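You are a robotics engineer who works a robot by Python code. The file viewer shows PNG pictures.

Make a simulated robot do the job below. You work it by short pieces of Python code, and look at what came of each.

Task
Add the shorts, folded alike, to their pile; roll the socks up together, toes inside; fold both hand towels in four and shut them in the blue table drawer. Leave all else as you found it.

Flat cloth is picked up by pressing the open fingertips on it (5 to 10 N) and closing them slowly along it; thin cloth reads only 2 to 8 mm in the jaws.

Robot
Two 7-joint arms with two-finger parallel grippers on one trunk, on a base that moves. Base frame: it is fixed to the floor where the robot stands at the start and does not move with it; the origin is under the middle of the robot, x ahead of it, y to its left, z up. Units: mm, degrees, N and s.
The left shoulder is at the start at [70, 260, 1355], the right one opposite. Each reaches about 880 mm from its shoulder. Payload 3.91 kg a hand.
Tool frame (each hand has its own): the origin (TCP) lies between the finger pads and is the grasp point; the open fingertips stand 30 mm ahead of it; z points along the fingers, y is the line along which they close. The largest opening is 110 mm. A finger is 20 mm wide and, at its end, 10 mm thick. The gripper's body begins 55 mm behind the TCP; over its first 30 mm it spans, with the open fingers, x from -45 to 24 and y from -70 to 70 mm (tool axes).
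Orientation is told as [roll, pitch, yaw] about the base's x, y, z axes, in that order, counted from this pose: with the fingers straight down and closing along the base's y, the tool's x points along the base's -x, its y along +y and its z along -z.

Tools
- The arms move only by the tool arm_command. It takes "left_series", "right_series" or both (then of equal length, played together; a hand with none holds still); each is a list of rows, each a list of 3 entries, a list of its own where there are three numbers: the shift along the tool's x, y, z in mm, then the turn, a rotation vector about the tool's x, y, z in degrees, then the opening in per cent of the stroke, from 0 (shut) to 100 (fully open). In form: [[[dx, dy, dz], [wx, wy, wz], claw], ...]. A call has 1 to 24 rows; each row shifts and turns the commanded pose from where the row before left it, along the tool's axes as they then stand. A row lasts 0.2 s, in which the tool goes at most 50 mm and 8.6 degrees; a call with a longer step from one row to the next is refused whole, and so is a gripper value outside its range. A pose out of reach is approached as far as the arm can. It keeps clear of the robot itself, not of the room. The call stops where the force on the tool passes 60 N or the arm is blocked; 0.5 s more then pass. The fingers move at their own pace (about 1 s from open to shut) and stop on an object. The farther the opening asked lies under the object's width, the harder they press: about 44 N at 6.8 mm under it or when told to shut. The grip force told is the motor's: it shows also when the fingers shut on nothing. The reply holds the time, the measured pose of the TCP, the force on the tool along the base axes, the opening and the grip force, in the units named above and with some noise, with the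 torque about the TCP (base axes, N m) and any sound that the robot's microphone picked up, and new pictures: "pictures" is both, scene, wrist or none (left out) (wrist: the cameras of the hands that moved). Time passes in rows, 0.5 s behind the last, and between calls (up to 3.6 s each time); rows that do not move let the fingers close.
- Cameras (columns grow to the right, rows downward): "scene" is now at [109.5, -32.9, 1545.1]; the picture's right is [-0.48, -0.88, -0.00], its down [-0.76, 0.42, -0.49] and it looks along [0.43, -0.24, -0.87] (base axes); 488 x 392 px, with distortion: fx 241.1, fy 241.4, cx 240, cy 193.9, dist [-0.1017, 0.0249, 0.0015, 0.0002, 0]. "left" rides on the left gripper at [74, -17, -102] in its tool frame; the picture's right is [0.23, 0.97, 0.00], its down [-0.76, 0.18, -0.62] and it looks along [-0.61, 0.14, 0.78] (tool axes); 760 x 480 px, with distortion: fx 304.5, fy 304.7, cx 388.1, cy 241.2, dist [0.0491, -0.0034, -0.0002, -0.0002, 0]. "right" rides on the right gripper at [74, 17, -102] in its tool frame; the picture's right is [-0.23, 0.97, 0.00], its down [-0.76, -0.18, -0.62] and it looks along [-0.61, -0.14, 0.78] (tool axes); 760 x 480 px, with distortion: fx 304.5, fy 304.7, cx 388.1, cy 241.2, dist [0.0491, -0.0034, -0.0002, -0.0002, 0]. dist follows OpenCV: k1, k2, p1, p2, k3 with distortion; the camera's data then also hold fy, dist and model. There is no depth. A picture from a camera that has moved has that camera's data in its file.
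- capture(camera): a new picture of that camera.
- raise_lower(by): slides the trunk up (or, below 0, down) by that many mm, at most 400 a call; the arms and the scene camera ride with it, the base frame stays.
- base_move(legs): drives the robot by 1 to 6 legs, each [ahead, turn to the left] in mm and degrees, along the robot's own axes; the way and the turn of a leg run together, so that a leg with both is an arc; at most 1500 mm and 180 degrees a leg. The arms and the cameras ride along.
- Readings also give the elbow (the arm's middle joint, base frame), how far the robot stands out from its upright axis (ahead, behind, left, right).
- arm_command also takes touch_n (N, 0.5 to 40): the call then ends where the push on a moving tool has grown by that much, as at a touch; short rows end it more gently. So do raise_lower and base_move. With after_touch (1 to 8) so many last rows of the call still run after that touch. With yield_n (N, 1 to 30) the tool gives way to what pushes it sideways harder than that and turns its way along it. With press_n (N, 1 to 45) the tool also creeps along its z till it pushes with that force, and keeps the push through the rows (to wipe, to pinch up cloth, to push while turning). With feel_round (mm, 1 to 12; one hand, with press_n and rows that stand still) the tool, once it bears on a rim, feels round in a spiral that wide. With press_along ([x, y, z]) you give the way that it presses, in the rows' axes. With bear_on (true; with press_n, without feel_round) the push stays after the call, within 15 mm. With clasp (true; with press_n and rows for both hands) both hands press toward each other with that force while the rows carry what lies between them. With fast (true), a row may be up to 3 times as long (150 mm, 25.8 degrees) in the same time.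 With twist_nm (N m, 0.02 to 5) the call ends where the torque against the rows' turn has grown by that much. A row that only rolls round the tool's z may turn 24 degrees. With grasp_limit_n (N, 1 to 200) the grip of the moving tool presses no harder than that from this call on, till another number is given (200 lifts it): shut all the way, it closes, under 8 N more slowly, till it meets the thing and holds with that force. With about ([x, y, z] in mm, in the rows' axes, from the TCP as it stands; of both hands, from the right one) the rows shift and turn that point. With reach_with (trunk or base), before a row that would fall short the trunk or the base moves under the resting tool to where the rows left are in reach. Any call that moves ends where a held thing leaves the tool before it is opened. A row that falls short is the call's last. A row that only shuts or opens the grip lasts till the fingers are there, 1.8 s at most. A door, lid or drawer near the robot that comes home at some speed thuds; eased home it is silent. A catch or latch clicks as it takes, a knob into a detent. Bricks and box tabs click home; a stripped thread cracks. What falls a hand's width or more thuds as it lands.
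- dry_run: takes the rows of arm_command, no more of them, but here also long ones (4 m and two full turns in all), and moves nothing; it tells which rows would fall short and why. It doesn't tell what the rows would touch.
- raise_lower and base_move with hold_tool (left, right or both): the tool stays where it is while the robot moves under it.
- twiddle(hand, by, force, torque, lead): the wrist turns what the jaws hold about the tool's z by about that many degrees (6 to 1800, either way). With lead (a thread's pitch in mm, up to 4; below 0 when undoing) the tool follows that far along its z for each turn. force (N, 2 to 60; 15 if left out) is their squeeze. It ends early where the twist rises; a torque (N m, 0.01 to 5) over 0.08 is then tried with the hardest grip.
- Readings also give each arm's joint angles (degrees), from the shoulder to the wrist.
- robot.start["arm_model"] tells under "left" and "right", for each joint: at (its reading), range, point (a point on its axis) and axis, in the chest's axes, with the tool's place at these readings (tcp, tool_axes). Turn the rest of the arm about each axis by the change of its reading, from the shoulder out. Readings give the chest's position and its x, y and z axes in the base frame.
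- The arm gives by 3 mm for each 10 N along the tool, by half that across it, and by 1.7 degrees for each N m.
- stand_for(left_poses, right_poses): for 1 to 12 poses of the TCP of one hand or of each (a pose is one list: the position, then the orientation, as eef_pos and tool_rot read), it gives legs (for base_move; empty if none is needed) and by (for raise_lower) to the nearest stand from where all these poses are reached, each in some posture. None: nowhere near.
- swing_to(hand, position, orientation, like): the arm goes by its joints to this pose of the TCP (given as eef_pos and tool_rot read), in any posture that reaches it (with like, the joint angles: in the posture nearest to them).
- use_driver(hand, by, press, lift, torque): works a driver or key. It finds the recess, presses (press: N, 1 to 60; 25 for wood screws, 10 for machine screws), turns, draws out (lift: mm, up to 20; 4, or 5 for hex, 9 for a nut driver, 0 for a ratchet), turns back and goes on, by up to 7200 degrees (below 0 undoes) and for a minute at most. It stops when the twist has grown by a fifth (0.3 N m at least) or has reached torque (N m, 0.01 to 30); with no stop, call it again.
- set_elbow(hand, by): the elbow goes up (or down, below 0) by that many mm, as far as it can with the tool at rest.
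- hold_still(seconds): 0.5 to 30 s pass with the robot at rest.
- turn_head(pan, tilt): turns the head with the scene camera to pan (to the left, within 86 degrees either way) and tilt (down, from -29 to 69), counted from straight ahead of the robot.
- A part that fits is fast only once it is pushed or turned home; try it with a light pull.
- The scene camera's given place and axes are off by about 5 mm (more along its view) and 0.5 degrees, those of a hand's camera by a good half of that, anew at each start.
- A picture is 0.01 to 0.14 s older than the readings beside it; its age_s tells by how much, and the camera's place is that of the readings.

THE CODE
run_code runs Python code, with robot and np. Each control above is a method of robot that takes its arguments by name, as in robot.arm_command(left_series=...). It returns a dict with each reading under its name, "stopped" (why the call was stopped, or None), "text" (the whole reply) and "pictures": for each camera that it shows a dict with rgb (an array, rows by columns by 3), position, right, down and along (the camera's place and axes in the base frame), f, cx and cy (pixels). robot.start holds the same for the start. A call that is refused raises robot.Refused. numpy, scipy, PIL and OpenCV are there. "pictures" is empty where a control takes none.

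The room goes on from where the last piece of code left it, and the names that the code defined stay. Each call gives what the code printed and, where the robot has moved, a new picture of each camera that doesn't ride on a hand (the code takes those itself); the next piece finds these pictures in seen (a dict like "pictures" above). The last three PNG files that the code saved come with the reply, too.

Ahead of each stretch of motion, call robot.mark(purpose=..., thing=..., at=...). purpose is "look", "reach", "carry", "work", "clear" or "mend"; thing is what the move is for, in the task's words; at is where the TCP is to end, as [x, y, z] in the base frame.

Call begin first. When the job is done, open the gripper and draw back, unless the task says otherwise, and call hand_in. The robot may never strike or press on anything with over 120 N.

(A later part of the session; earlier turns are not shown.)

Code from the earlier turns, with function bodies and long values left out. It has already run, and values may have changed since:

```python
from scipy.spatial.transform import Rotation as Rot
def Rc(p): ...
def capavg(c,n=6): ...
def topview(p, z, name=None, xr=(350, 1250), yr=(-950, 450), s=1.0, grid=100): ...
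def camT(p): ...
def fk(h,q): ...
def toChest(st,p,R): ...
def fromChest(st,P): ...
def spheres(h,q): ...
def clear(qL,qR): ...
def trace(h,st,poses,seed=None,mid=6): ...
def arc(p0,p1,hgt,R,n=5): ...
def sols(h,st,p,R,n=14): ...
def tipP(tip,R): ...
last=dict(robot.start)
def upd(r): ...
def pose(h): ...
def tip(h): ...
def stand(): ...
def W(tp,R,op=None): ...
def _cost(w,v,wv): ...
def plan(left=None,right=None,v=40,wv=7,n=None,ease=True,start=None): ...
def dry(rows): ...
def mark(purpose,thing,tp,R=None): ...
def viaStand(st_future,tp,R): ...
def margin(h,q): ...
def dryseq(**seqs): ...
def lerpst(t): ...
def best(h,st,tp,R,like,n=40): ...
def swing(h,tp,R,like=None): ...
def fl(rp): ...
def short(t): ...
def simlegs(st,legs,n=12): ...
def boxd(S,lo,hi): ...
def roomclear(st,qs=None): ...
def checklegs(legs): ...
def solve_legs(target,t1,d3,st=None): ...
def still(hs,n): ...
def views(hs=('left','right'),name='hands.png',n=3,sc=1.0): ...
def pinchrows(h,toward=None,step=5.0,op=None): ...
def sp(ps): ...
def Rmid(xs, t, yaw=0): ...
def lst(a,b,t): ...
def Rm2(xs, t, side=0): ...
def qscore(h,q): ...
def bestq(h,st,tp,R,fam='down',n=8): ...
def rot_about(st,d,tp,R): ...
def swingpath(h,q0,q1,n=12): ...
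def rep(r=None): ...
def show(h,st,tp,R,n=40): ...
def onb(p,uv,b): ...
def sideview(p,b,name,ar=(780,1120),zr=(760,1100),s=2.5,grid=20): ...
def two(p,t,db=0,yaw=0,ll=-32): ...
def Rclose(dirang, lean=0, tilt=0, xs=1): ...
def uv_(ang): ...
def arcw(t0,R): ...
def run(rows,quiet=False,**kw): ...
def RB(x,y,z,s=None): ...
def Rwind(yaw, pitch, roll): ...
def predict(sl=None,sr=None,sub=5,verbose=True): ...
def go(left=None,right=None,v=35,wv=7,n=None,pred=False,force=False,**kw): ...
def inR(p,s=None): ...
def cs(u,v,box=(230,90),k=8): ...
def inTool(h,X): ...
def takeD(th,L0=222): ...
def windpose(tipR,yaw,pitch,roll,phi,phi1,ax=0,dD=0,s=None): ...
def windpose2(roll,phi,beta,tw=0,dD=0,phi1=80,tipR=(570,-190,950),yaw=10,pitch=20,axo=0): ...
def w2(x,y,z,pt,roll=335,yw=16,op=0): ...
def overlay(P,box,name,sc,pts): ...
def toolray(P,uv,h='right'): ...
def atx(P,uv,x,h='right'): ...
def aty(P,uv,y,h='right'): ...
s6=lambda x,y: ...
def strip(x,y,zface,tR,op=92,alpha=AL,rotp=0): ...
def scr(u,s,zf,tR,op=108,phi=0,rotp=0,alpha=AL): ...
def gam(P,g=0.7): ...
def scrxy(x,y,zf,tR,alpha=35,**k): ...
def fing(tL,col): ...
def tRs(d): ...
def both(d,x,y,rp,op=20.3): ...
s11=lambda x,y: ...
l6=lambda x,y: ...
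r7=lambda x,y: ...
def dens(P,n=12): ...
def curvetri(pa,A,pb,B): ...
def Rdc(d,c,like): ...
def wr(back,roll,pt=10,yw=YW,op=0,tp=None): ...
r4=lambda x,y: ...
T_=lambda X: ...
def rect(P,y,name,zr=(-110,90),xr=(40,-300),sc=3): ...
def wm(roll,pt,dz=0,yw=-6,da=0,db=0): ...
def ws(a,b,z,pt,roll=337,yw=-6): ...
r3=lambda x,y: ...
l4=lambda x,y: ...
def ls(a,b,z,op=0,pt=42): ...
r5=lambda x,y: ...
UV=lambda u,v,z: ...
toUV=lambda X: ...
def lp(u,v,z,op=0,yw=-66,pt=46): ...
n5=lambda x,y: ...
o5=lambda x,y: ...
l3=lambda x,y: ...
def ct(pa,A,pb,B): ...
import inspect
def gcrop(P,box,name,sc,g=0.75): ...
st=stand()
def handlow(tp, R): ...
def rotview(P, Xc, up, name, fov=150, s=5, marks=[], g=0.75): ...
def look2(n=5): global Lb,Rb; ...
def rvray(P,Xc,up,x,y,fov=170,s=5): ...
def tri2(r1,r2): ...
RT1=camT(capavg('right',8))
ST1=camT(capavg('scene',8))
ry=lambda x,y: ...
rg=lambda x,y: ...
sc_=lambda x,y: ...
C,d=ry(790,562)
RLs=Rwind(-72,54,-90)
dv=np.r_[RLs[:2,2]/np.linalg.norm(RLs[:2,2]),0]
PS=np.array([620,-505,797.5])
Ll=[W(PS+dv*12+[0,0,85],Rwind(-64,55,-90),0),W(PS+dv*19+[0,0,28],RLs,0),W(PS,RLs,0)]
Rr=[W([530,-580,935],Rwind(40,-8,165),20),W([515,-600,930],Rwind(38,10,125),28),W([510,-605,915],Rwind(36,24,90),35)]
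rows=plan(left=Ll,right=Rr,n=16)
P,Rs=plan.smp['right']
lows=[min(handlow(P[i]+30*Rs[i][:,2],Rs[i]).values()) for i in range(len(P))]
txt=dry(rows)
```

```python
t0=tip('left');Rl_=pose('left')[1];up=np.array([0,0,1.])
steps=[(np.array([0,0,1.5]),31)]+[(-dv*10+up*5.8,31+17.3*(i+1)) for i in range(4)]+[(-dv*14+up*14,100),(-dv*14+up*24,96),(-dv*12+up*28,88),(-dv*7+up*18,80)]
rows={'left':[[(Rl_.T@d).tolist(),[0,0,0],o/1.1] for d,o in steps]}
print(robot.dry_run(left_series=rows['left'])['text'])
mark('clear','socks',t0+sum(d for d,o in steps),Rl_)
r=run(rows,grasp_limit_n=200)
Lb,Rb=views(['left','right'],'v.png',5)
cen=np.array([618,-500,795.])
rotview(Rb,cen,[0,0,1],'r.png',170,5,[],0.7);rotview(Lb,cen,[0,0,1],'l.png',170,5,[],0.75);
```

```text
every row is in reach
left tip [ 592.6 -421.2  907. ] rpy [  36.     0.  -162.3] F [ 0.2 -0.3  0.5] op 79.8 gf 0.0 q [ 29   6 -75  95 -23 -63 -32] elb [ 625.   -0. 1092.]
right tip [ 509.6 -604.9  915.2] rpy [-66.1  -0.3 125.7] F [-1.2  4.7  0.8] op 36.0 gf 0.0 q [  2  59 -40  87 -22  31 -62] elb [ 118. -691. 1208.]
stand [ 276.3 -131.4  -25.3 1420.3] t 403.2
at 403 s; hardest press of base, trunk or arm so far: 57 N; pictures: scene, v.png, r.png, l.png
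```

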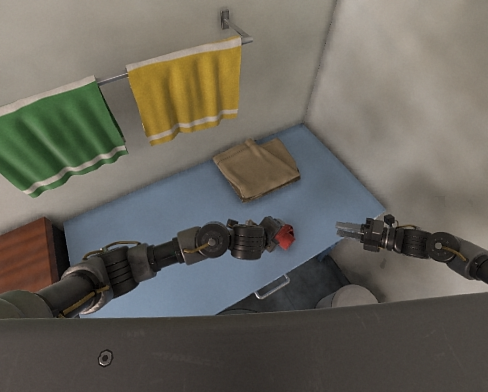

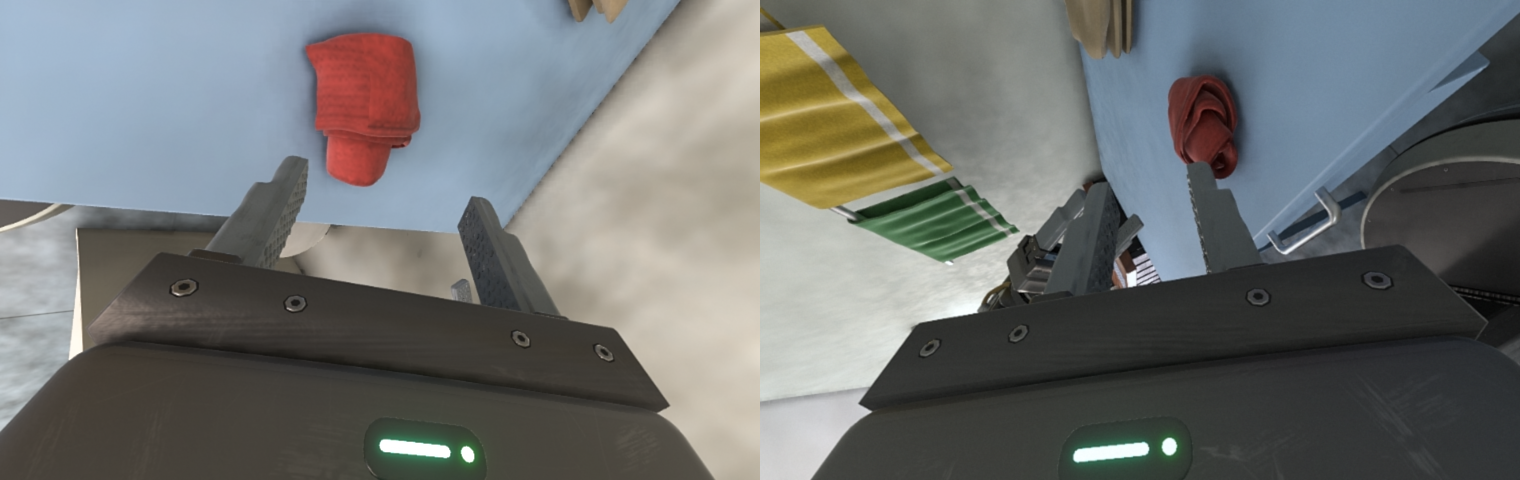

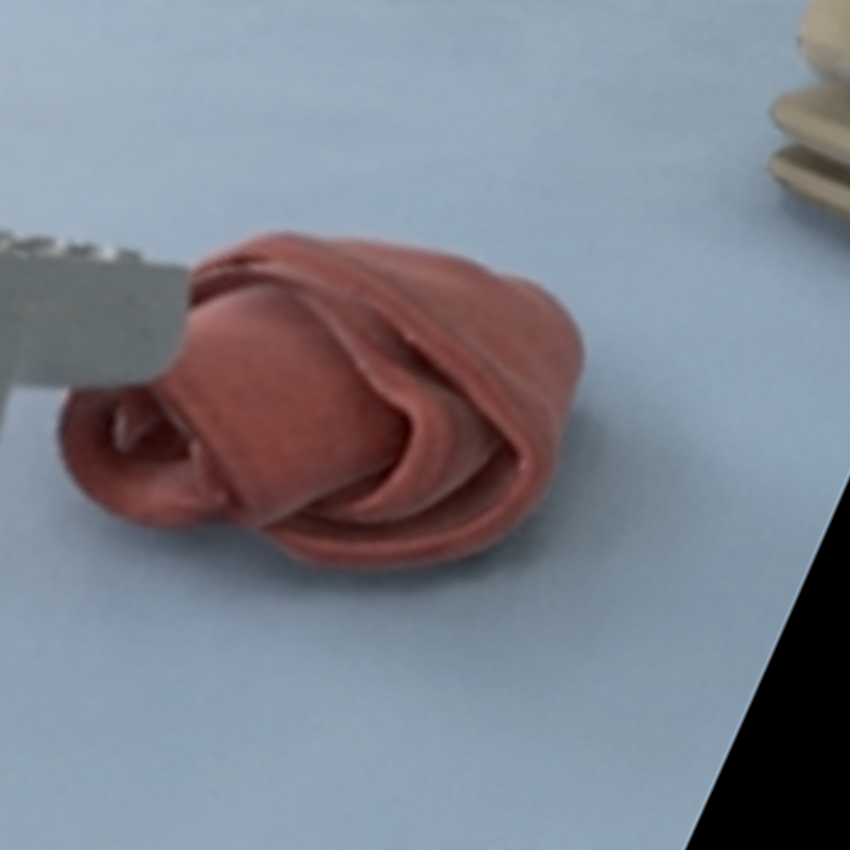

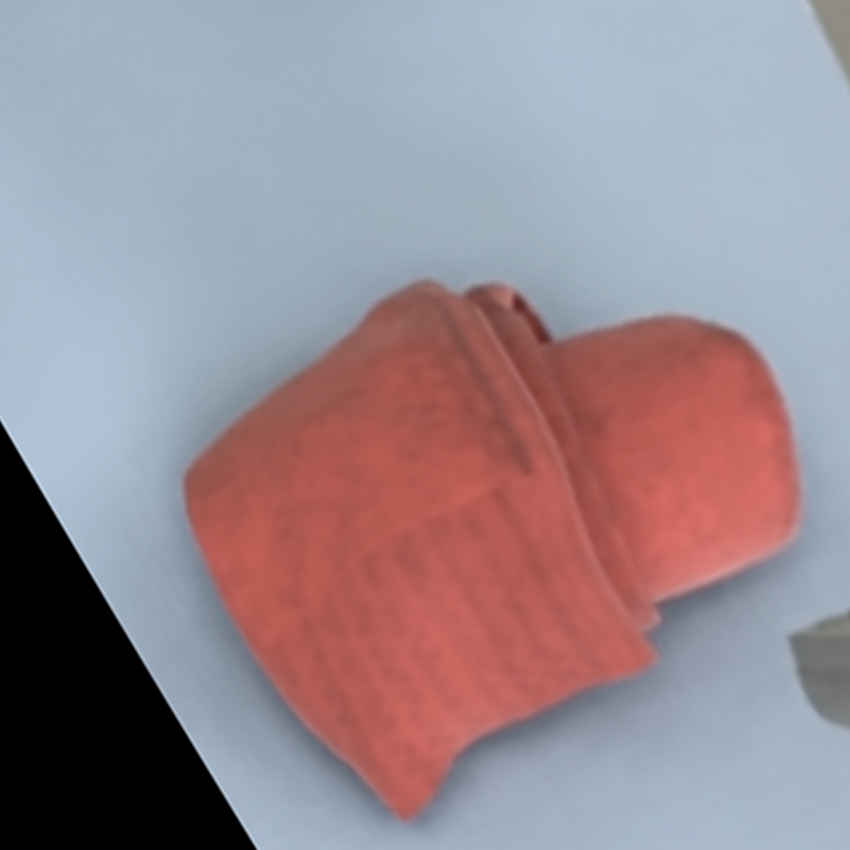

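```python
S=camT(capavg('scene',7));RT2=camT(capavg('right',8))
topview(Lb,803,'l.png',(530,710),(-590,-410),4,20)
rotview(RT2,[925,-330,1200],[0,0,1],'r.png',420,2.4,[],0.9)
rotview(RT2,[925,0,1200],[0,0,1],'r2.png',420,2.4,[],0.9);print(RT2['position'])
```

```text
[ 448.8583664  -739.51164082  952.3       ]
at 403 s; hardest press of base, trunk or arm so far: 57 N; pictures: l.png, r.png, r2.png
```

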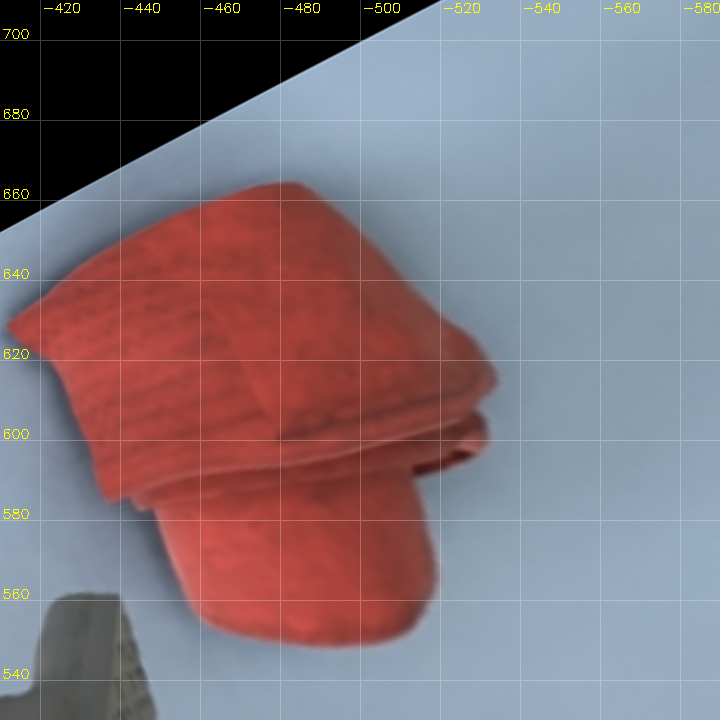

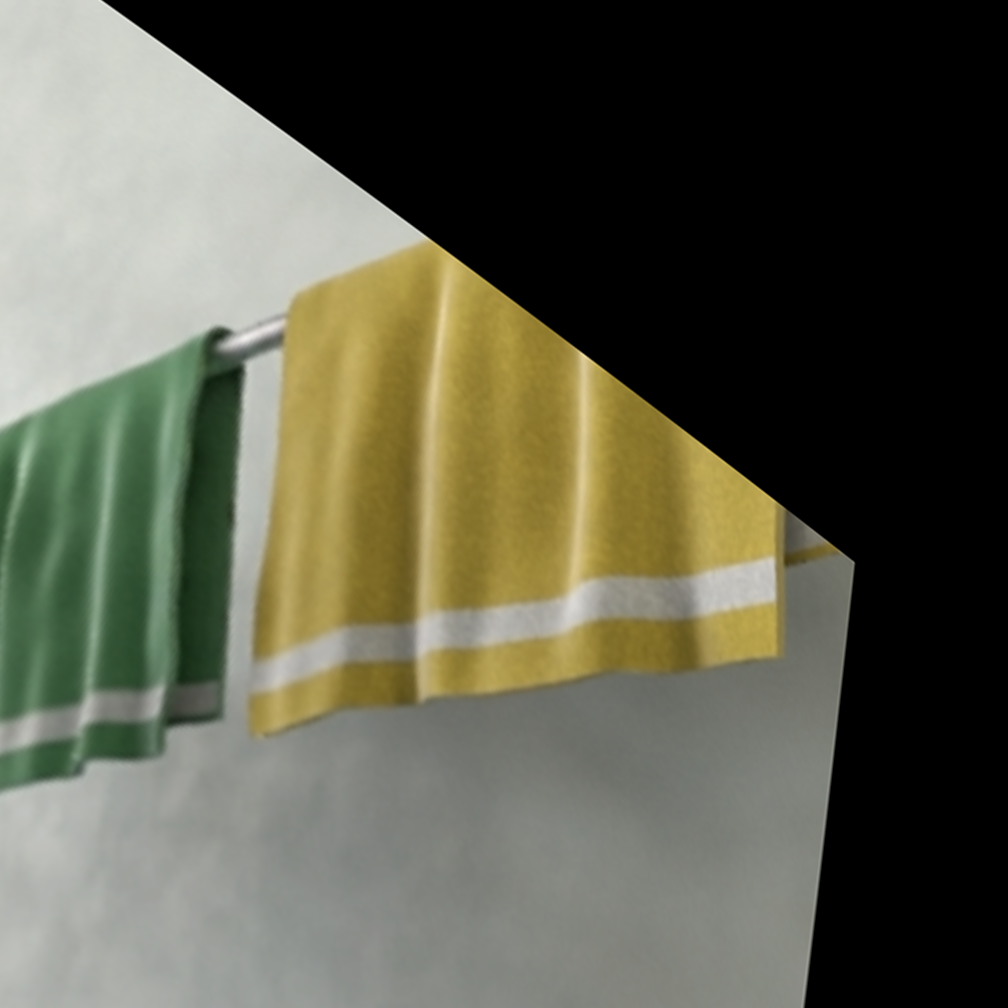

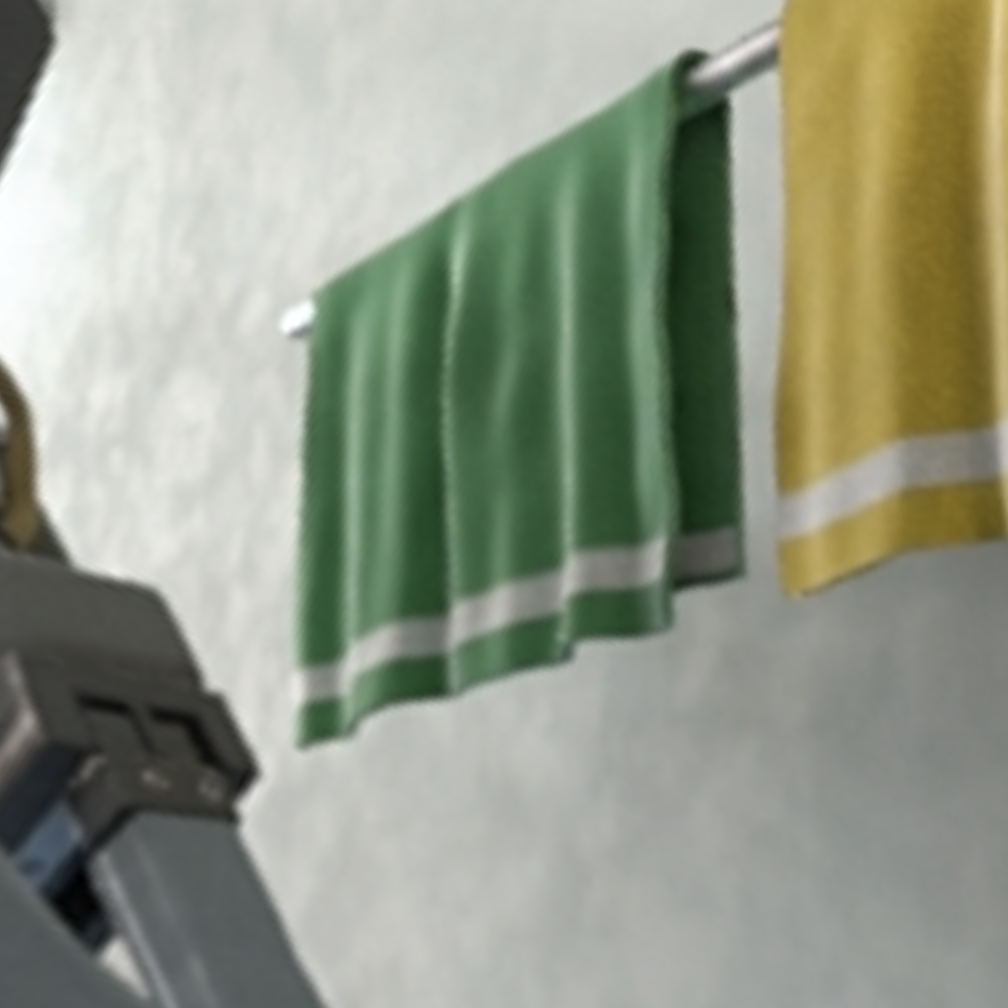

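```python
Hc=[472,-376,697]
mk=[([470,-311,697],'red'),([470,-442,697],'red'),([503,-311,697],'cyan'),([503,-442,697],'cyan'),([503,-170,641],'yellow'),([503,-575,641],'yellow'),([482,-376,779],'magenta')]
rotview(RT2,Hc,[0,0,1],'r.png',300,3,mk,0.7)
rotview(S,Hc,[1,0,0],'s.png',300,3,mk,0.7)
rotview(RT2,[500,-400,700],[0,0,1],'r2.png',700,1.4,mk,0.6);print(S['position'])
```

```text
[ 381.18953788 -186.17772749 1613.7       ]
at 403 s; hardest press of base, trunk or arm so far: 57 N; pictures: r.png, s.png, r2.png
```

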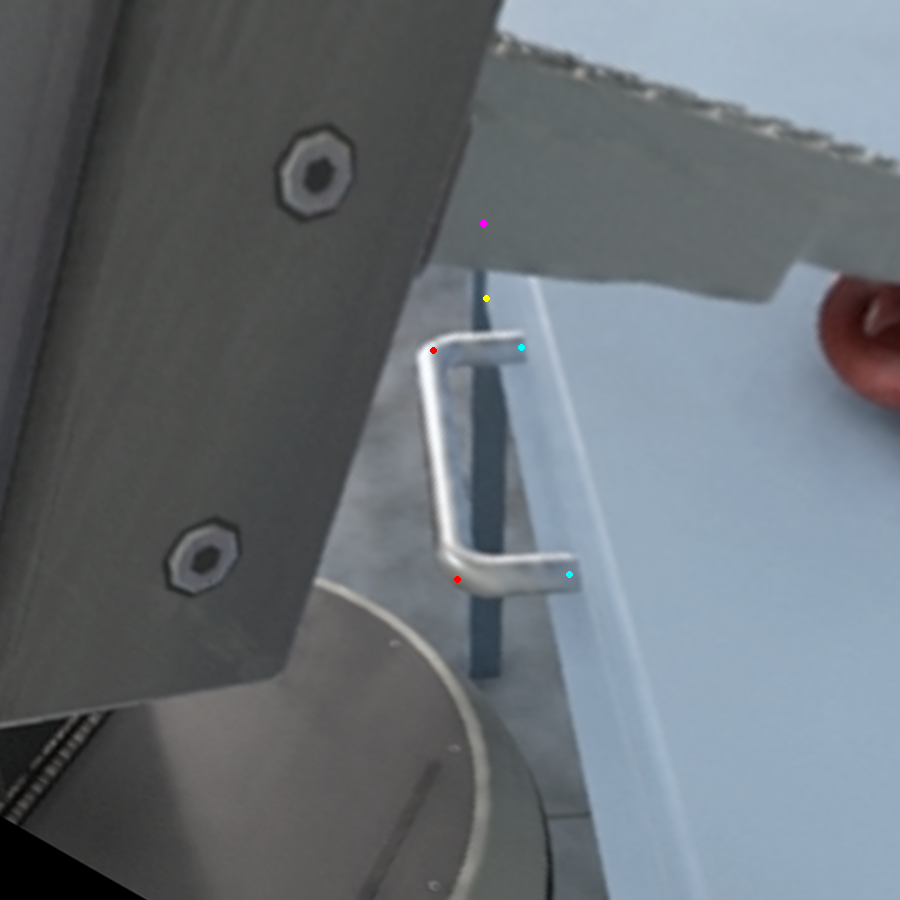

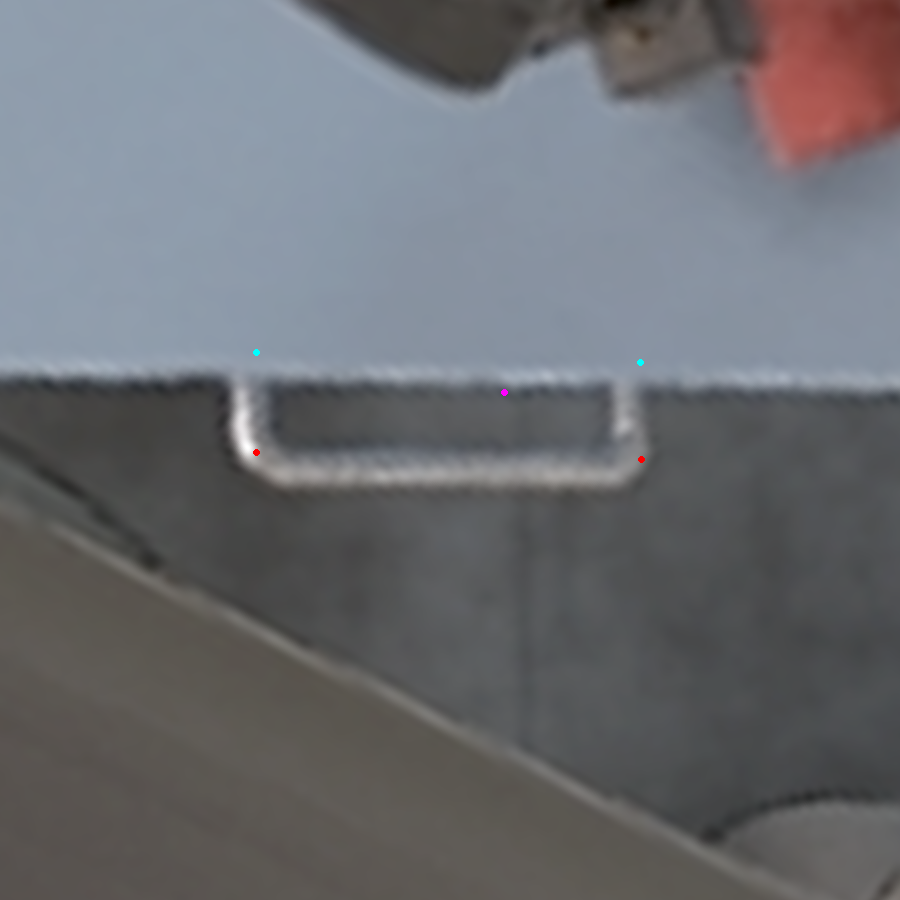

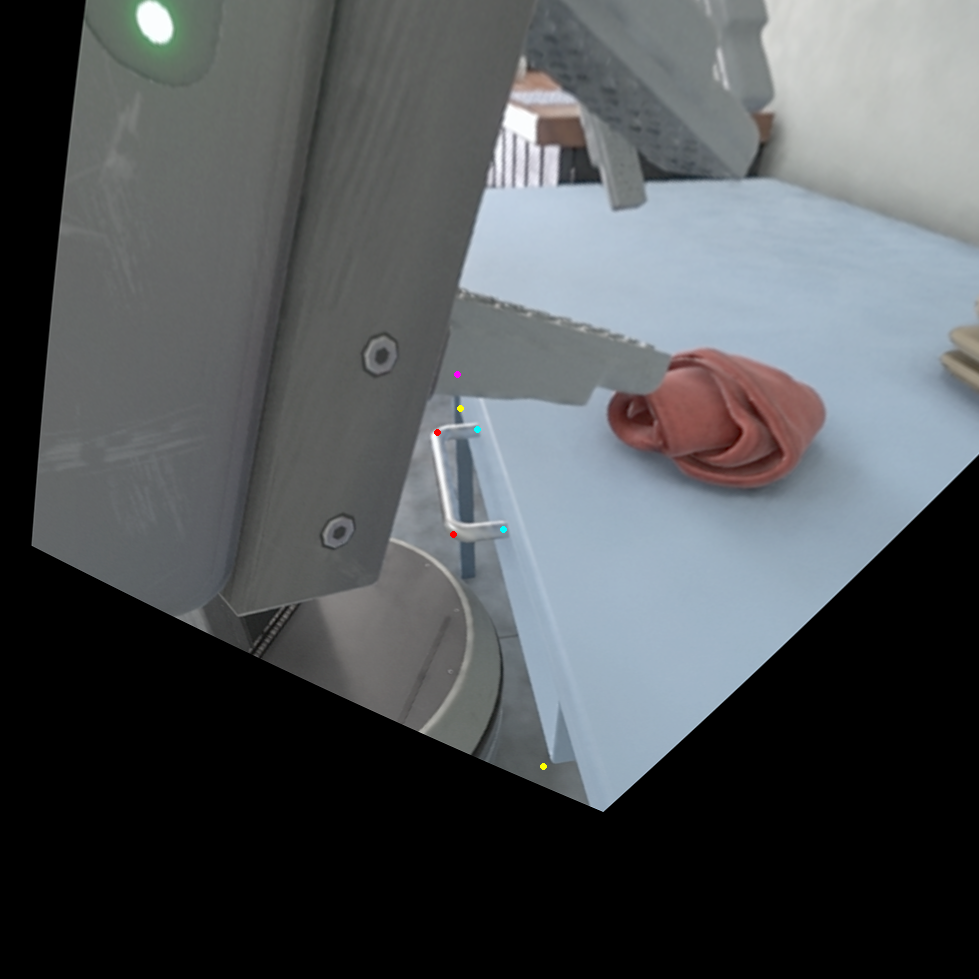

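```python
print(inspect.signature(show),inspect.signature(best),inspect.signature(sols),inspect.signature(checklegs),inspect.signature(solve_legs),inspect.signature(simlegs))
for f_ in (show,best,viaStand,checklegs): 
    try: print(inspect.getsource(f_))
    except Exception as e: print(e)
for psi in(-25.3,):
  s2=(202,-96,psi,1420)
  for pt0,pt1 in[(35,55),(45,60)]:
    R0=Rwind(0,pt0,90);R1=Rwind(0,pt1,90);bar=np.array([468,-385,697.])
    sr=[(s2,[436,-570,915],pose('right')[1]),(s2,bar-R0[:,2]*70+[0,-40,40],Rwind(10,pt0,90)),(s2,bar+R0[:,2]*14,R0),(s2,bar+[-150,0,0]+R0[:,2]*14,Rwind(0,(pt0+pt1)/2,90)),(s2,bar+[-320,0,0]+R1[:,2]*14,R1)]
    sl=[(s2,[518,-386,907],pose('left')[1]),(s2,[600,-200,1000],Rwind(-40,45,-90))]+[(s2,[640,-150,1050],Rwind(-20,45,-90))]*3
    print(psi,pt0,pt1);predict(sl,sr);print(short(dryseq(right=sr,left=sl)))
```

```text
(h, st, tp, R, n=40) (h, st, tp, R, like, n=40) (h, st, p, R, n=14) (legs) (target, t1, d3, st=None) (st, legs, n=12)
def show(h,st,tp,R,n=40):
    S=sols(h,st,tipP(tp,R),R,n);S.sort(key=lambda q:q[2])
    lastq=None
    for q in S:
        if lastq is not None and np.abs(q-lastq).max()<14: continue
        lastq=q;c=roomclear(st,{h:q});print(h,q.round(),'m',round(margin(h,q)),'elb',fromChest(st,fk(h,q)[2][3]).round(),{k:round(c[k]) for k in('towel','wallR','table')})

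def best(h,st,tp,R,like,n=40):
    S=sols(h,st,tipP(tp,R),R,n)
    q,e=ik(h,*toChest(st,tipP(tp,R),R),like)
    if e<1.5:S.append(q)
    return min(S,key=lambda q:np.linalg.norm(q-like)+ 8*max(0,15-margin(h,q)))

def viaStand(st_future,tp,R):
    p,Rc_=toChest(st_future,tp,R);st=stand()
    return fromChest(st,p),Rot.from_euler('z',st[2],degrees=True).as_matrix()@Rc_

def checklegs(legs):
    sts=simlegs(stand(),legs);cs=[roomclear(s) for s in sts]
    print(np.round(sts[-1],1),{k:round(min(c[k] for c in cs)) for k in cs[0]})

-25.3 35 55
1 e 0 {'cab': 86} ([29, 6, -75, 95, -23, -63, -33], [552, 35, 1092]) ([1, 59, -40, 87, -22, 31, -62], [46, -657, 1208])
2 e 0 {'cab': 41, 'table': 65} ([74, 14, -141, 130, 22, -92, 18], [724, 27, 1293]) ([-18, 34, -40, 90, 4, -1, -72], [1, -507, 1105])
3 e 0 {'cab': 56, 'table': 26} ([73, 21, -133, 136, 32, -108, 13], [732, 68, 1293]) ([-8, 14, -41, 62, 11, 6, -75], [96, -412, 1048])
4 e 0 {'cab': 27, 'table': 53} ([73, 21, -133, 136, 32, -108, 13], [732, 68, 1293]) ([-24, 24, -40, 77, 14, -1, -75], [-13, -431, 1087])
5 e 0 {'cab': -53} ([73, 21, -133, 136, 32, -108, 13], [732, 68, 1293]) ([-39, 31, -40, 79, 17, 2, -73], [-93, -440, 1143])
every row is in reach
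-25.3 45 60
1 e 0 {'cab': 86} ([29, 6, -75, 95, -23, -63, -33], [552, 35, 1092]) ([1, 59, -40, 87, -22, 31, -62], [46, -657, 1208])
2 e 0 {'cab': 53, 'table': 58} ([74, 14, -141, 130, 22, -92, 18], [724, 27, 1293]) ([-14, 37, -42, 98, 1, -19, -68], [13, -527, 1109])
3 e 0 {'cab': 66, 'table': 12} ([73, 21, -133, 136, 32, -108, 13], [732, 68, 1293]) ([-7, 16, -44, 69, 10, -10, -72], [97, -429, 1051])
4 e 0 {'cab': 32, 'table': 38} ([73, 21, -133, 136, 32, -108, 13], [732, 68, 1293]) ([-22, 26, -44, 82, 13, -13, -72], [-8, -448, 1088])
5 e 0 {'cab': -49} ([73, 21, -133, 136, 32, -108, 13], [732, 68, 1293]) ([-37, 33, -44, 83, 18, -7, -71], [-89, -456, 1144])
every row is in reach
at 403 s; hardest press of base, trunk or arm so far: 57 N; pictures: scene
```

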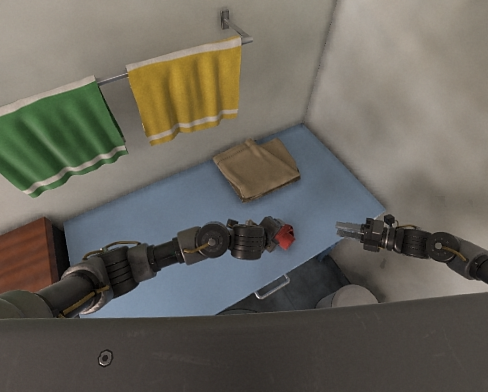

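```python
def laydraw(s,bL=-292,bR=-452):
    sl=[(s,[600,-150,1000],Rwind(-20,70,-90)),(s,[455,bL,820],Rwind(0,85,-90)),(s,[390,bL,720],Rwind(0,78,-90)),(s,[320,bL,662],Rwind(0,72,-90))]
    sr=[(s,[560,-400,1000],Rwind(-20,70,90)),(s,[455,bR,820],Rwind(0,85,90)),(s,[390,bR,720],Rwind(0,78,90)),(s,[320,bR,662],Rwind(0,72,90))]
    return sl,sr
def pull(s):
    bar=np.array([468,-385,697.]);R0=Rwind(0,35,90);R1=Rwind(0,65,90);R2=Rwind(0,78,90)
    return [(s,bar-R0[:,2]*70+[0,-40,40],Rwind(10,35,90)),(s,bar+R0[:,2]*14,R0),(s,bar+[-150,0,0]+R1[:,2]*14,R1),(s,bar+[-295,0,0]+R2[:,2]*14,R2)]
for s in[(276,-131,-50,1420),(276,-131,-60,1420),(230,-200,-30,1420),(200,-240,-20,1420),(190,-280,-15,1420),(190,-280,-15,1340)]:
    print('==',s);sl,sr=laydraw(s);predict(sl,sr);print(short(dryseq(left=sl,right=sr)))
for s in[(276,-131,-25,1420),(230,-200,-20,1420),(200,-240,-15,1420),(190,-280,-5,1420)]:
    print('== pull',s);sr=pull(s);predict(None,sr);print(short(dryseq(right=sr)))
```

```text
== (276, -131, -50, 1420)
1 e 48 {} ([11, 41, -77, 142, 1, -113, 18], [735, 80, 1122]) ([78, -6, -108, 111, -77, -37, 86], [406, -588, 1334])
2 e 8 {'towel': 62, 'arms': 64, 'table': 45} ([11, 9, -87, 100, 55, -100, -9], [591, -53, 1049]) ([63, 9, -120, 94, -52, -32, 31], [309, -624, 1233])
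3 e 0 {'arms': 64, 'table': 37} ([0, -4, -82, 69, 50, -77, -6], [477, -59, 1045]) ([51, 16, -131, 87, -21, -37, 8], [234, -615, 1171])
4 e 0 {'arms': 64, 'table': 59} ([-1, -21, -88, 32, 31, -63, 21], [392, -120, 1078]) ([42, 21, -140, 79, 6, -33, -6], [177, -597, 1136])
left : row 1, 2, 4 (row 1: joint 4 at its end ; short by 76.0 mm and 15.0 degrees; the last pose is in reach with the trunk moved by -150.0 mm; )
== (276, -131, -60, 1420)
1 e 63 {'towel': 45, 'cab': 82} ([21, 46, -100, 142, 1, -113, 44], [803, -22, 1152]) ([72, -11, -101, 102, -80, -38, 71], [349, -570, 1304])
2 e 23 {'towel': 89, 'arms': 64, 'table': 45} ([1, 16, -69, 108, 21, -97, 19], [610, -39, 1048]) ([60, 1, -115, 85, -57, -30, 20], [264, -589, 1218])
3 e 0 {'arms': 64, 'table': 37} ([5, 4, -83, 79, 22, -84, 32], [551, -91, 1042]) ([50, 10, -125, 80, -27, -33, 0], [187, -581, 1162])
4 e 0 {'arms': 64, 'table': 59} ([3, -14, -89, 43, 21, -71, 40], [438, -138, 1062]) ([42, 17, -133, 74, -3, -28, -13], [126, -566, 1132])
left : row 1, 2, 4 (row 1: joint 4, 6 at its end ; short by 114.0 mm and 22.0 degrees; the last pose is in reach with the trunk moved by -100.0 mm; )
== (230, -200, -30, 1420)
1 e 23 {} ([-10, 25, -33, 142, 0, -108, -40], [464, 135, 1072]) ([83, -7, -115, 117, -81, -36, 117], [516, -580, 1360])
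2 e 0 {'arms': 64, 'table': 45} ([-2, 9, -55, 104, -20, -96, 16], [439, 16, 1042]) ([63, 11, -127, 103, -50, -39, 57], [420, -665, 1234])
3 e 0 {'arms': 64, 'table': 37} ([12, 6, -92, 80, -9, -81, 41], [491, -43, 1048]) ([50, 15, -139, 93, -17, -49, 34], [356, -660, 1163])
4 e 0 {'arms': 64, 'table': 59} ([9, -8, -110, 55, 1, -73, 49], [422, -105, 1053]) ([36, 19, -145, 83, 15, -49, 10], [275, -647, 1110])
left : row 1, 2, 3, 4 (row 1: joint 4 at its end ; short by 25.0 mm and 4.0 degrees; the last pose is in reach with the trunk moved by -50.0 mm; )
== (200, -240, -20, 1420)
1 e 0 {} ([-14, -14, 8, 141, -26, -107, -80], [267, -83, 1056]) ([84, -7, -117, 117, -82, -33, 128], [548, -566, 1367])
2 e 0 {'arms': 64, 'table': 45} ([-4, 1, -37, 100, -62, -97, 29], [346, -28, 1041]) ([63, 11, -128, 104, -51, -40, 69], [468, -664, 1233])
3 e 0 {'arms': 64, 'table': 37} ([20, 6, -97, 81, -35, -76, 60], [475, -52, 1061]) ([49, 12, -141, 94, -20, -52, 49], [410, -654, 1158])
4 e 0 {'arms': 64, 'table': 59} ([17, -6, -120, 61, -18, -71, 65], [420, -113, 1058]) ([34, 16, -145, 83, 13, -56, 22], [321, -650, 1099])
every row is in reach
== (190, -280, -15, 1420)
1 e 6 {} ([-10, -21, 17, 139, -26, -107, -95], [262, -161, 1064]) ([17, 6, -58, 119, 0, -113, -27], [312, -594, 1063])
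2 e 0 {'arms': 64, 'table': 45} ([-6, 2, -33, 102, -65, -96, 23], [309, -47, 1041]) ([-8, 9, -39, 107, 2, -90, -67], [153, -582, 1044])
3 e 0 {'arms': 64, 'table': 37} ([21, 10, -100, 85, -32, -74, 56], [462, -46, 1066]) ([-9, 19, -58, 94, 13, -63, -57], [127, -636, 1056])
4 e 0 {'arms': 64, 'table': 59} ([19, -1, -124, 68, -14, -71, 61], [418, -108, 1057]) ([-13, 20, -68, 81, 26, -43, -57], [96, -632, 1062])
every row is in reach
== (190, -280, -15, 1340)
1 e 46 {'wallR': 86} ([-3, -21, 16, 142, -25, -113, -95], [302, -173, 983]) ([102, -12, -116, 125, -76, -19, 141], [565, -538, 1400])
2 e 27 {'arms': 64, 'table': 45} ([-15, -8, -23, 118, -52, -111, -5], [239, -93, 973]) ([76, 2, -132, 119, -59, -37, 98], [542, -635, 1226])
3 e 0 {'arms': 64, 'table': 37} ([6, 11, -70, 101, -62, -93, 57], [385, -18, 966]) ([58, 2, -142, 109, -47, -58, 89], [490, -625, 1120])
4 e 0 {'arms': 64, 'table': 59} ([19, 2, -111, 86, -47, -86, 81], [434, -90, 979]) ([40, 14, -145, 102, 6, -73, 32], [381, -680, 1039])
left : row 1, 2, 3, 4 (row 1: joint 4, 6 at its end ; short by 60.0 mm and 6.0 degrees; another posture of the arm reaches the last pose; )
== pull (276, -131, -25, 1420)
1 e 0 {'cab': 67, 'table': 53} ([-28, 35, -40, 93, 11, 3, -76], [27, -523, 1125])
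2 e 0 {'cab': 80, 'table': 26} ([-18, 15, -41, 66, 15, 10, -78], [114, -427, 1060])
3 e 0 {'cab': 66, 'table': 47} ([-31, 25, -40, 89, 12, -26, -78], [26, -456, 1105])
4 e 0 {'cab': 11} ([-41, 30, -40, 90, 14, -29, -76], [-29, -467, 1151])
every row is in reach
== pull (230, -200, -20, 1420)
1 e 0 {'cab': 58, 'table': 50} ([-29, 26, -42, 94, 16, -2, -82], [18, -556, 1102])
2 e 0 {'cab': 73, 'table': 26} ([-17, 6, -41, 63, 21, 9, -80], [116, -454, 1052])
3 e 0 {'cab': 61, 'table': 47} ([-31, 14, -40, 86, 21, -28, -85], [21, -476, 1089])
4 e 0 {'cab': -1} ([-42, 19, -40, 89, 22, -32, -84], [-41, -486, 1133])
every row is in reach
== pull (200, -240, -15, 1420)
1 e 0 {'cab': 61, 'table': 47} ([-29, 20, -42, 93, 21, -3, -84], [21, -575, 1092])
2 e 0 {'cab': 76, 'table': 26} ([-17, 0, -39, 59, 25, 9, -81], [123, -470, 1050])
3 e 0 {'cab': 65, 'table': 47} ([-31, 7, -40, 84, 26, -28, -88], [25, -490, 1084])
4 e 0 {'cab': 1} ([-42, 11, -40, 87, 27, -32, -87], [-39, -498, 1125])
every row is in reach
== pull (190, -280, -5, 1420)
1 e 0 {'cab': 86, 'table': 40} ([-33, 14, -41, 91, 28, 0, -85], [46, -599, 1096])
2 e 0 {'table': 26} ([-18, -5, -35, 56, 32, 12, -79], [147, -487, 1056])
3 e 0 {'table': 47} ([-34, 0, -37, 81, 32, -24, -88], [50, -510, 1091])
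4 e 0 {'cab': 31} ([-44, 2, -38, 82, 33, -27, -87], [-9, -515, 1133])
right : row 4 (row 4: the arm would meet the robot's body; short by 47.0 mm and 4.0 degrees; no clear posture reaches the last pose from here; it does with the base -100.0 mm ahead and 0.0 to the left; it does with the tool turned by [5.0, 29.0, 0.0] degrees about the base axes; )
at 403 s; hardest press of base, trunk or arm so far: 57 N; pictures: scene
```

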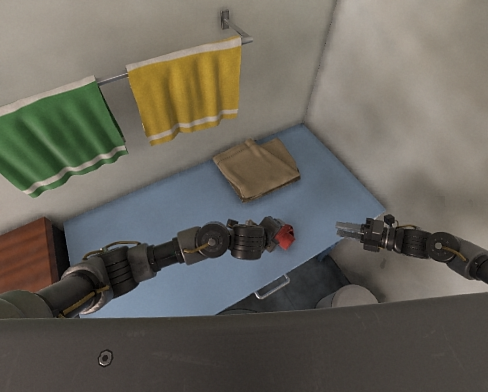

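```python
def pair(c,n,half,z,pitch,op=None):
    # two hands on a line through c, square to direction n (deg); returns left,right waypoints
    d=np.array([-np.sin(np.radians(n)),np.cos(np.radians(n)),0]);c=np.array([c[0],c[1],z],float)
    return W(c+d*half,Rwind(n,pitch,-90),op),W(c-d*half,Rwind(n,pitch,90),op)
def nv(n): return np.array([np.cos(np.radians(n)),np.sin(np.radians(n))])
def seq2(lst_):
    return [(s,p[0][0],p[0][1]) for s,p in lst_],[(s,p[1][0],p[1][1]) for s,p in lst_]
def whole(n1,Pc,zc2,zc3,n2=None):
    G=(190,-240,18,1420);S2=(190,-240,-10,zc2);S3=(190,-240,-10,zc3);S1=(190,-240,-10,1420)
    n2=n1-90 if n2 is None else n2;Pc=np.array(Pc,float)
    L=[(G,pair((720,-30),8,130,1150,35)),(G,pair((850,3),0,112,1385,36)),(G,pair((932,3),0,112,1322,36)),(G,pair((850,3),0,112,1430,30)),(G,pair((690,-30),8,112,1440,28)),
       (S1,pair((680,-230),0,112,1200,50)),(S2,pair(Pc+nv(n1)*95,n1,112,1000,72)),(S2,pair(Pc,n1,112,860,70)),(S2,pair(Pc-nv(n1)*85,n1,112,790,60)),(S2,pair(Pc-nv(n1)*110,n1,112,860,65)),
       (S2,pair(Pc,(n1+n2)/2,100,870,80)),(S2,pair(Pc,n2,82,786,89.9)),(S2,pair(Pc,n2,82,940,85)),
       (S3,pair((500,-310),-10,82,930,80)),(S3,pair((455,-325),0,82,800,85)),(S3,pair((390,-325),0,82,715,78)),(S3,pair((320,-325),0,82,662,72))]
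    return seq2(L)
sl,sr=whole(30,(668,-215),1330,1420)
predict(sl,sr)
```

```text
1 e 60 {} ([20, -19, 20, 123, -69, -86, -53], [355, -31, 1091]) ([10, -21, -31, 127, 82, -52, -170], [373, -295, 1083])
2 e 125 {'towel': 19} ([60, -18, 16, 94, -29, -101, -85], [523, 25, 1266]) ([49, -21, -21, 105, 82, -62, -170], [560, -240, 1212])
3 e 117 {'towel': -14} ([60, -10, 4, 73, -25, -80, -79], [518, 74, 1262]) ([61, -21, -23, 70, 82, -62, -135], [595, -227, 1277])
4 e 95 {'towel': -14} ([63, -20, 18, 96, -31, -100, -85], [530, 21, 1283]) ([55, -21, -29, 96, 82, -56, -143], [577, -230, 1243])
5 e 142 {'towel': 69, 'arms': 86} ([47, -21, 4, 136, -20, -113, -87], [484, -11, 1202]) ([32, -21, -45, 133, 82, -41, -159], [480, -255, 1139])
6 e 135 {} ([15, -21, 11, 142, -46, -113, -60], [401, -145, 1085]) ([11, -21, -42, 127, 82, -62, -160], [329, -371, 1085])
7 e 89 {'towel': 67} ([10, 12, -15, 130, 0, -113, -35], [412, 59, 970]) ([42, -21, -34, 73, 36, -103, -125], [487, -402, 1089])
8 e 43 {'towel': 81, 'arms': 85, 'table': 78} ([7, 19, -41, 122, -3, -112, -7], [388, 94, 971]) ([19, -15, -31, 86, 36, -90, -132], [376, -422, 998])
9 e 0 {'arms': 71, 'table': 7} ([16, 21, -73, 113, -19, -109, 39], [432, 92, 984]) ([-3, -21, -7, 98, 11, -73, -139], [247, -373, 977])
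10 e 22 {'arms': 76, 'table': 21} ([18, 24, -75, 126, 0, -113, 23], [440, 106, 990]) ([2, -7, -27, 111, 24, -92, -128], [263, -458, 957])
11 e 5 {'table': 77} ([10, 6, -19, 111, 20, -110, -94], [404, 17, 964]) ([26, -2, -60, 95, 38, -110, -63], [399, -499, 999])
12 e 0 {'arms': 32, 'table': 5} ([20, -4, -13, 79, 5, -99, -131], [452, -55, 986]) ([19, -13, -58, 76, 54, -102, -35], [366, -424, 993])
13 e 52 {'arms': 33, 'table': 36} ([19, -8, -4, 104, -7, -113, -127], [440, -77, 985]) ([13, -12, -41, 104, -10, -113, 12], [337, -430, 980])
14 e 45 {'arms': 60} ([0, 8, -47, 121, -4, -109, -38], [333, 33, 1043]) ([-2, 12, -44, 124, 0, -108, -44], [215, -563, 1044])
15 e 0 {'arms': 67, 'table': 28} ([-1, 10, -57, 101, -3, -90, -19], [321, 45, 1043]) ([-10, 11, -37, 105, -1, -86, -61], [163, -553, 1047])
16 e 0 {'arms': 68, 'table': 28} ([9, 12, -92, 85, 12, -75, 0], [370, 43, 1048]) ([-9, 21, -60, 94, 15, -62, -51], [153, -612, 1060])
17 e 0 {'arms': 68, 'table': 57} ([8, 4, -113, 67, 26, -68, 8], [342, -7, 1042]) ([-13, 21, -71, 81, 30, -44, -52], [124, -604, 1064])
at 403 s; hardest press of base, trunk or arm so far: 57 N; pictures: none, as the robot has not moved
```

```python
m=robot.start['arm_model']['left'];print(np.round(m['point']),np.round(m['tcp']),m['range'],robot.start['arm_model']['right']['range'])
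x,R,P,A=fk('left',np.array(last['left_joint angles'],float));print([round(np.linalg.norm(P[i+1]-P[i])) for i in range(6)],np.linalg.norm(x-P[5]))
G=(190,-240,18,1420)
for nm,pr in[('grip',pair((932,3),0,112,1322,36)),('off',pair((690,-30),8,112,1440,20))]:
    print(nm)
    show('left',G,pr[0][0],pr[0][1],24);show('right',G,pr[1][0],pr[1][1],24)
```

```text
[[  70.  188.    0.]
 [  70.  260.    0.]
 [  91.  246. -111.]
 [ 162.  193. -362.]
 [ 330.   43. -299.]
 [ 386.   -0. -268.]
 [ 386.   -0. -324.]] [ 386.   -0. -458.] [[-66.0, 170.0], [-23.0, 147.0], [-147.0, 147.0], [2.0, 144.0], [-84.0, 84.0], [-115.0, 115.0], [-172.0, 172.0]] [[-66.0, 170.0], [-23.0, 147.0], [-147.0, 147.0], [2.0, 144.0], [-84.0, 84.0], [-115.0, 115.0], [-172.0, 172.0]]
[72, 114, 267, 234, 77, 55] 189.9999997427402
grip
left [ 109.   17. -114.   72.  -37.  -11.   40.] m 33 elb [ 485.  219. 1532.] {'towel': -14, 'wallR': 889, 'table': 533}
left [ 99.  20. -90.  69. -48. -20.  25.] m 36 elb [ 490.  235. 1477.] {'towel': -14, 'wallR': 889, 'table': 533}
left [ 88.  18. -65.  67. -57. -33.  10.] m 27 elb [ 498.  231. 1417.] {'towel': -14, 'wallR': 889, 'table': 533}
left [ 80.  15. -46.  65. -62. -44.  -2.] m 22 elb [ 505.  214. 1375.] {'towel': -14, 'wallR': 889, 'table': 533}
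left [ 74.  10. -30.  65. -63. -54. -14.] m 21 elb [ 511.  190. 1340.] {'towel': -14, 'wallR': 889, 'table': 501}
left [ 68.   3. -13.  66. -60. -66. -31.] m 24 elb [ 516.  154. 1307.] {'towel': -14, 'wallR': 889, 'table': 468}
left [ 62.  -6.   1.  71. -42. -77. -59.] m 17 elb [ 518.  101. 1273.] {'towel': -14, 'wallR': 889, 'table': 434}
left [ 59. -13.   4.  75.  -8. -81. -96.] m 10 elb [ 518.   54. 1258.] {'towel': -14, 'wallR': 889, 'table': 419}
left [  63.  -21.    8.   71.   39.  -78. -143.] m 2 elb [ 531.    6. 1287.] {'towel': -14, 'wallR': 866, 'table': 448}
right [ 121.   -4. -128.   77.  -65.  -15.   99.] m 19 elb [ 638. -314. 1595.] {'towel': -14, 'wallR': 394, 'table': 533}
right [ 112.    1. -111.   74.  -77.  -27.   90.] m 7 elb [ 667. -335. 1553.] {'towel': -14, 'wallR': 394, 'table': 533}
right [  70.    4.  -59.   82.   41. -103.  -65.] m 12 elb [ 681. -355. 1303.] {'towel': -14, 'wallR': 394, 'table': 464}
right [  68.    4.  -54.   84.   27. -103.  -55.] m 12 elb [ 678. -358. 1293.] {'towel': -14, 'wallR': 394, 'table': 454}
right [  65.    4.  -46.   85.    6. -102.  -41.] m 13 elb [ 673. -357. 1282.] {'towel': -14, 'wallR': 394, 'table': 443}
right [  64.    2.  -39.   85.  -12. -102.  -29.] m 13 elb [ 669. -351. 1277.] {'towel': -14, 'wallR': 394, 'table': 438}
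right [  64.   -0.  -32.   84.  -32. -103.  -16.] m 12 elb [ 665. -339. 1277.] {'towel': -14, 'wallR': 394, 'table': 438}
right [  64.   -3.  -27.   81.  -47. -104.   -6.] m 11 elb [ 662. -328. 1280.] {'towel': -14, 'wallR': 394, 'table': 441}
right [  65.   -6.  -20.   77.  -67. -106.    8.] m 9 elb [ 657. -309. 1291.] {'towel': -14, 'wallR': 394, 'table': 452}
right [  67.   -9.  -14.   72.  -82. -109.   19.] m 2 elb [ 654. -293. 1302.] {'towel': -14, 'wallR': 394, 'table': 463}
off
left [ 155.   15. -139.  139.  -43.  -42.  102.] m 5 elb [ 320.  157. 1747.] {'towel': 248, 'wallR': 889, 'table': 620}
left [ 148.   21. -126.  139.  -58.  -41.  104.] m 5 elb [ 339.  201. 1716.] {'towel': 248, 'wallR': 889, 'table': 620}
left [ 137.   26. -110.  140.  -76.  -40.  106.] m 4 elb [ 368.  239. 1671.] {'towel': 248, 'wallR': 889, 'table': 620}
right [ 153.  -14. -117.  130.  -80.  -14.  147.] m 4 elb [ 468. -301. 1736.] {'towel': 219, 'wallR': 394, 'table': 597}
at 403 s; hardest press of base, trunk or arm so far: 57 N; pictures: none, as the robot has not moved
```

```python
def pair(c,n,half,z,pitch,op=None,lean=0):
    # two hands on a line through c, square to direction n (deg); lean tips each hand outward about its closing axis
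    d=np.array([-np.sin(np.radians(n)),np.cos(np.radians(n)),0]);c=np.array([c[0],c[1],z],float)
    ln=(lean,lean) if np.isscalar(lean) else lean
    Ry=lambda a:Rot.from_euler('y',a,degrees=True).as_matrix()
    return W(c+d*half,Rwind(n,pitch,-90)@Ry(-ln[0]),op),W(c-d*half,Rwind(n,pitch,90)@Ry(-ln[1]),op)
print(np.round(pair((0,0),0,100,0,89.9,lean=20)[0][1],2),np.round(pair((0,0),0,100,0,89.9,lean=20)[1][1],2))
def railseq(G,bc):
    return [(G,pair((740,bc*0.8-40),G[2]*0.6,140,1130,15,lean=10)),(G,pair((850,bc),0,112,1385,34,lean=8)),(G,pair((932,bc),0,112,1322,36,lean=8)),(G,pair((840,bc),0,112,1440,10,lean=8)),(G,pair((765,bc),0,112,1480,0,lean=8)),(G,pair((740,bc*0.9-20),0,112,1300,12,lean=8))]
for G,bc in[((190,-240,18,1420),3),((190,-240,25,1420),3),((190,-240,-10,1420),-343)]:
    sl,sr=seq2(railseq(G,bc));print(G,short(dryseq(left=sl,right=sr)))
```

```text
[[ 0.    1.    0.  ]
 [ 0.94 -0.   -0.34]
 [-0.34  0.   -0.94]] [[ 0.   -1.    0.  ]
 [-0.94 -0.    0.34]
 [-0.34 -0.   -0.94]]
(190, -240, 18, 1420) right : row 2, 3, 4, 5, 6 (row 2: the arm would meet the robot's body; short by 214.0 mm and 17.0 degrees; the last pose is in reach with the trunk moved by -200.0 mm; )
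(190, -240, 25, 1420) right : row 2, 3, 4, 5, 6 (row 2: the arm would meet the robot's body; short by 213.0 mm and 19.0 degrees; the last pose is in reach with the trunk moved by -200.0 mm; )
(190, -240, -10, 1420) left : row 2, 3, 4, 5, 6 (row 2: the arm would meet the robot's body; short by 203.0 mm and 15.0 degrees; the last pose is in reach with the trunk moved by -150.0 mm; )
at 403 s; hardest press of base, trunk or arm so far: 57 N; pictures: scene
```

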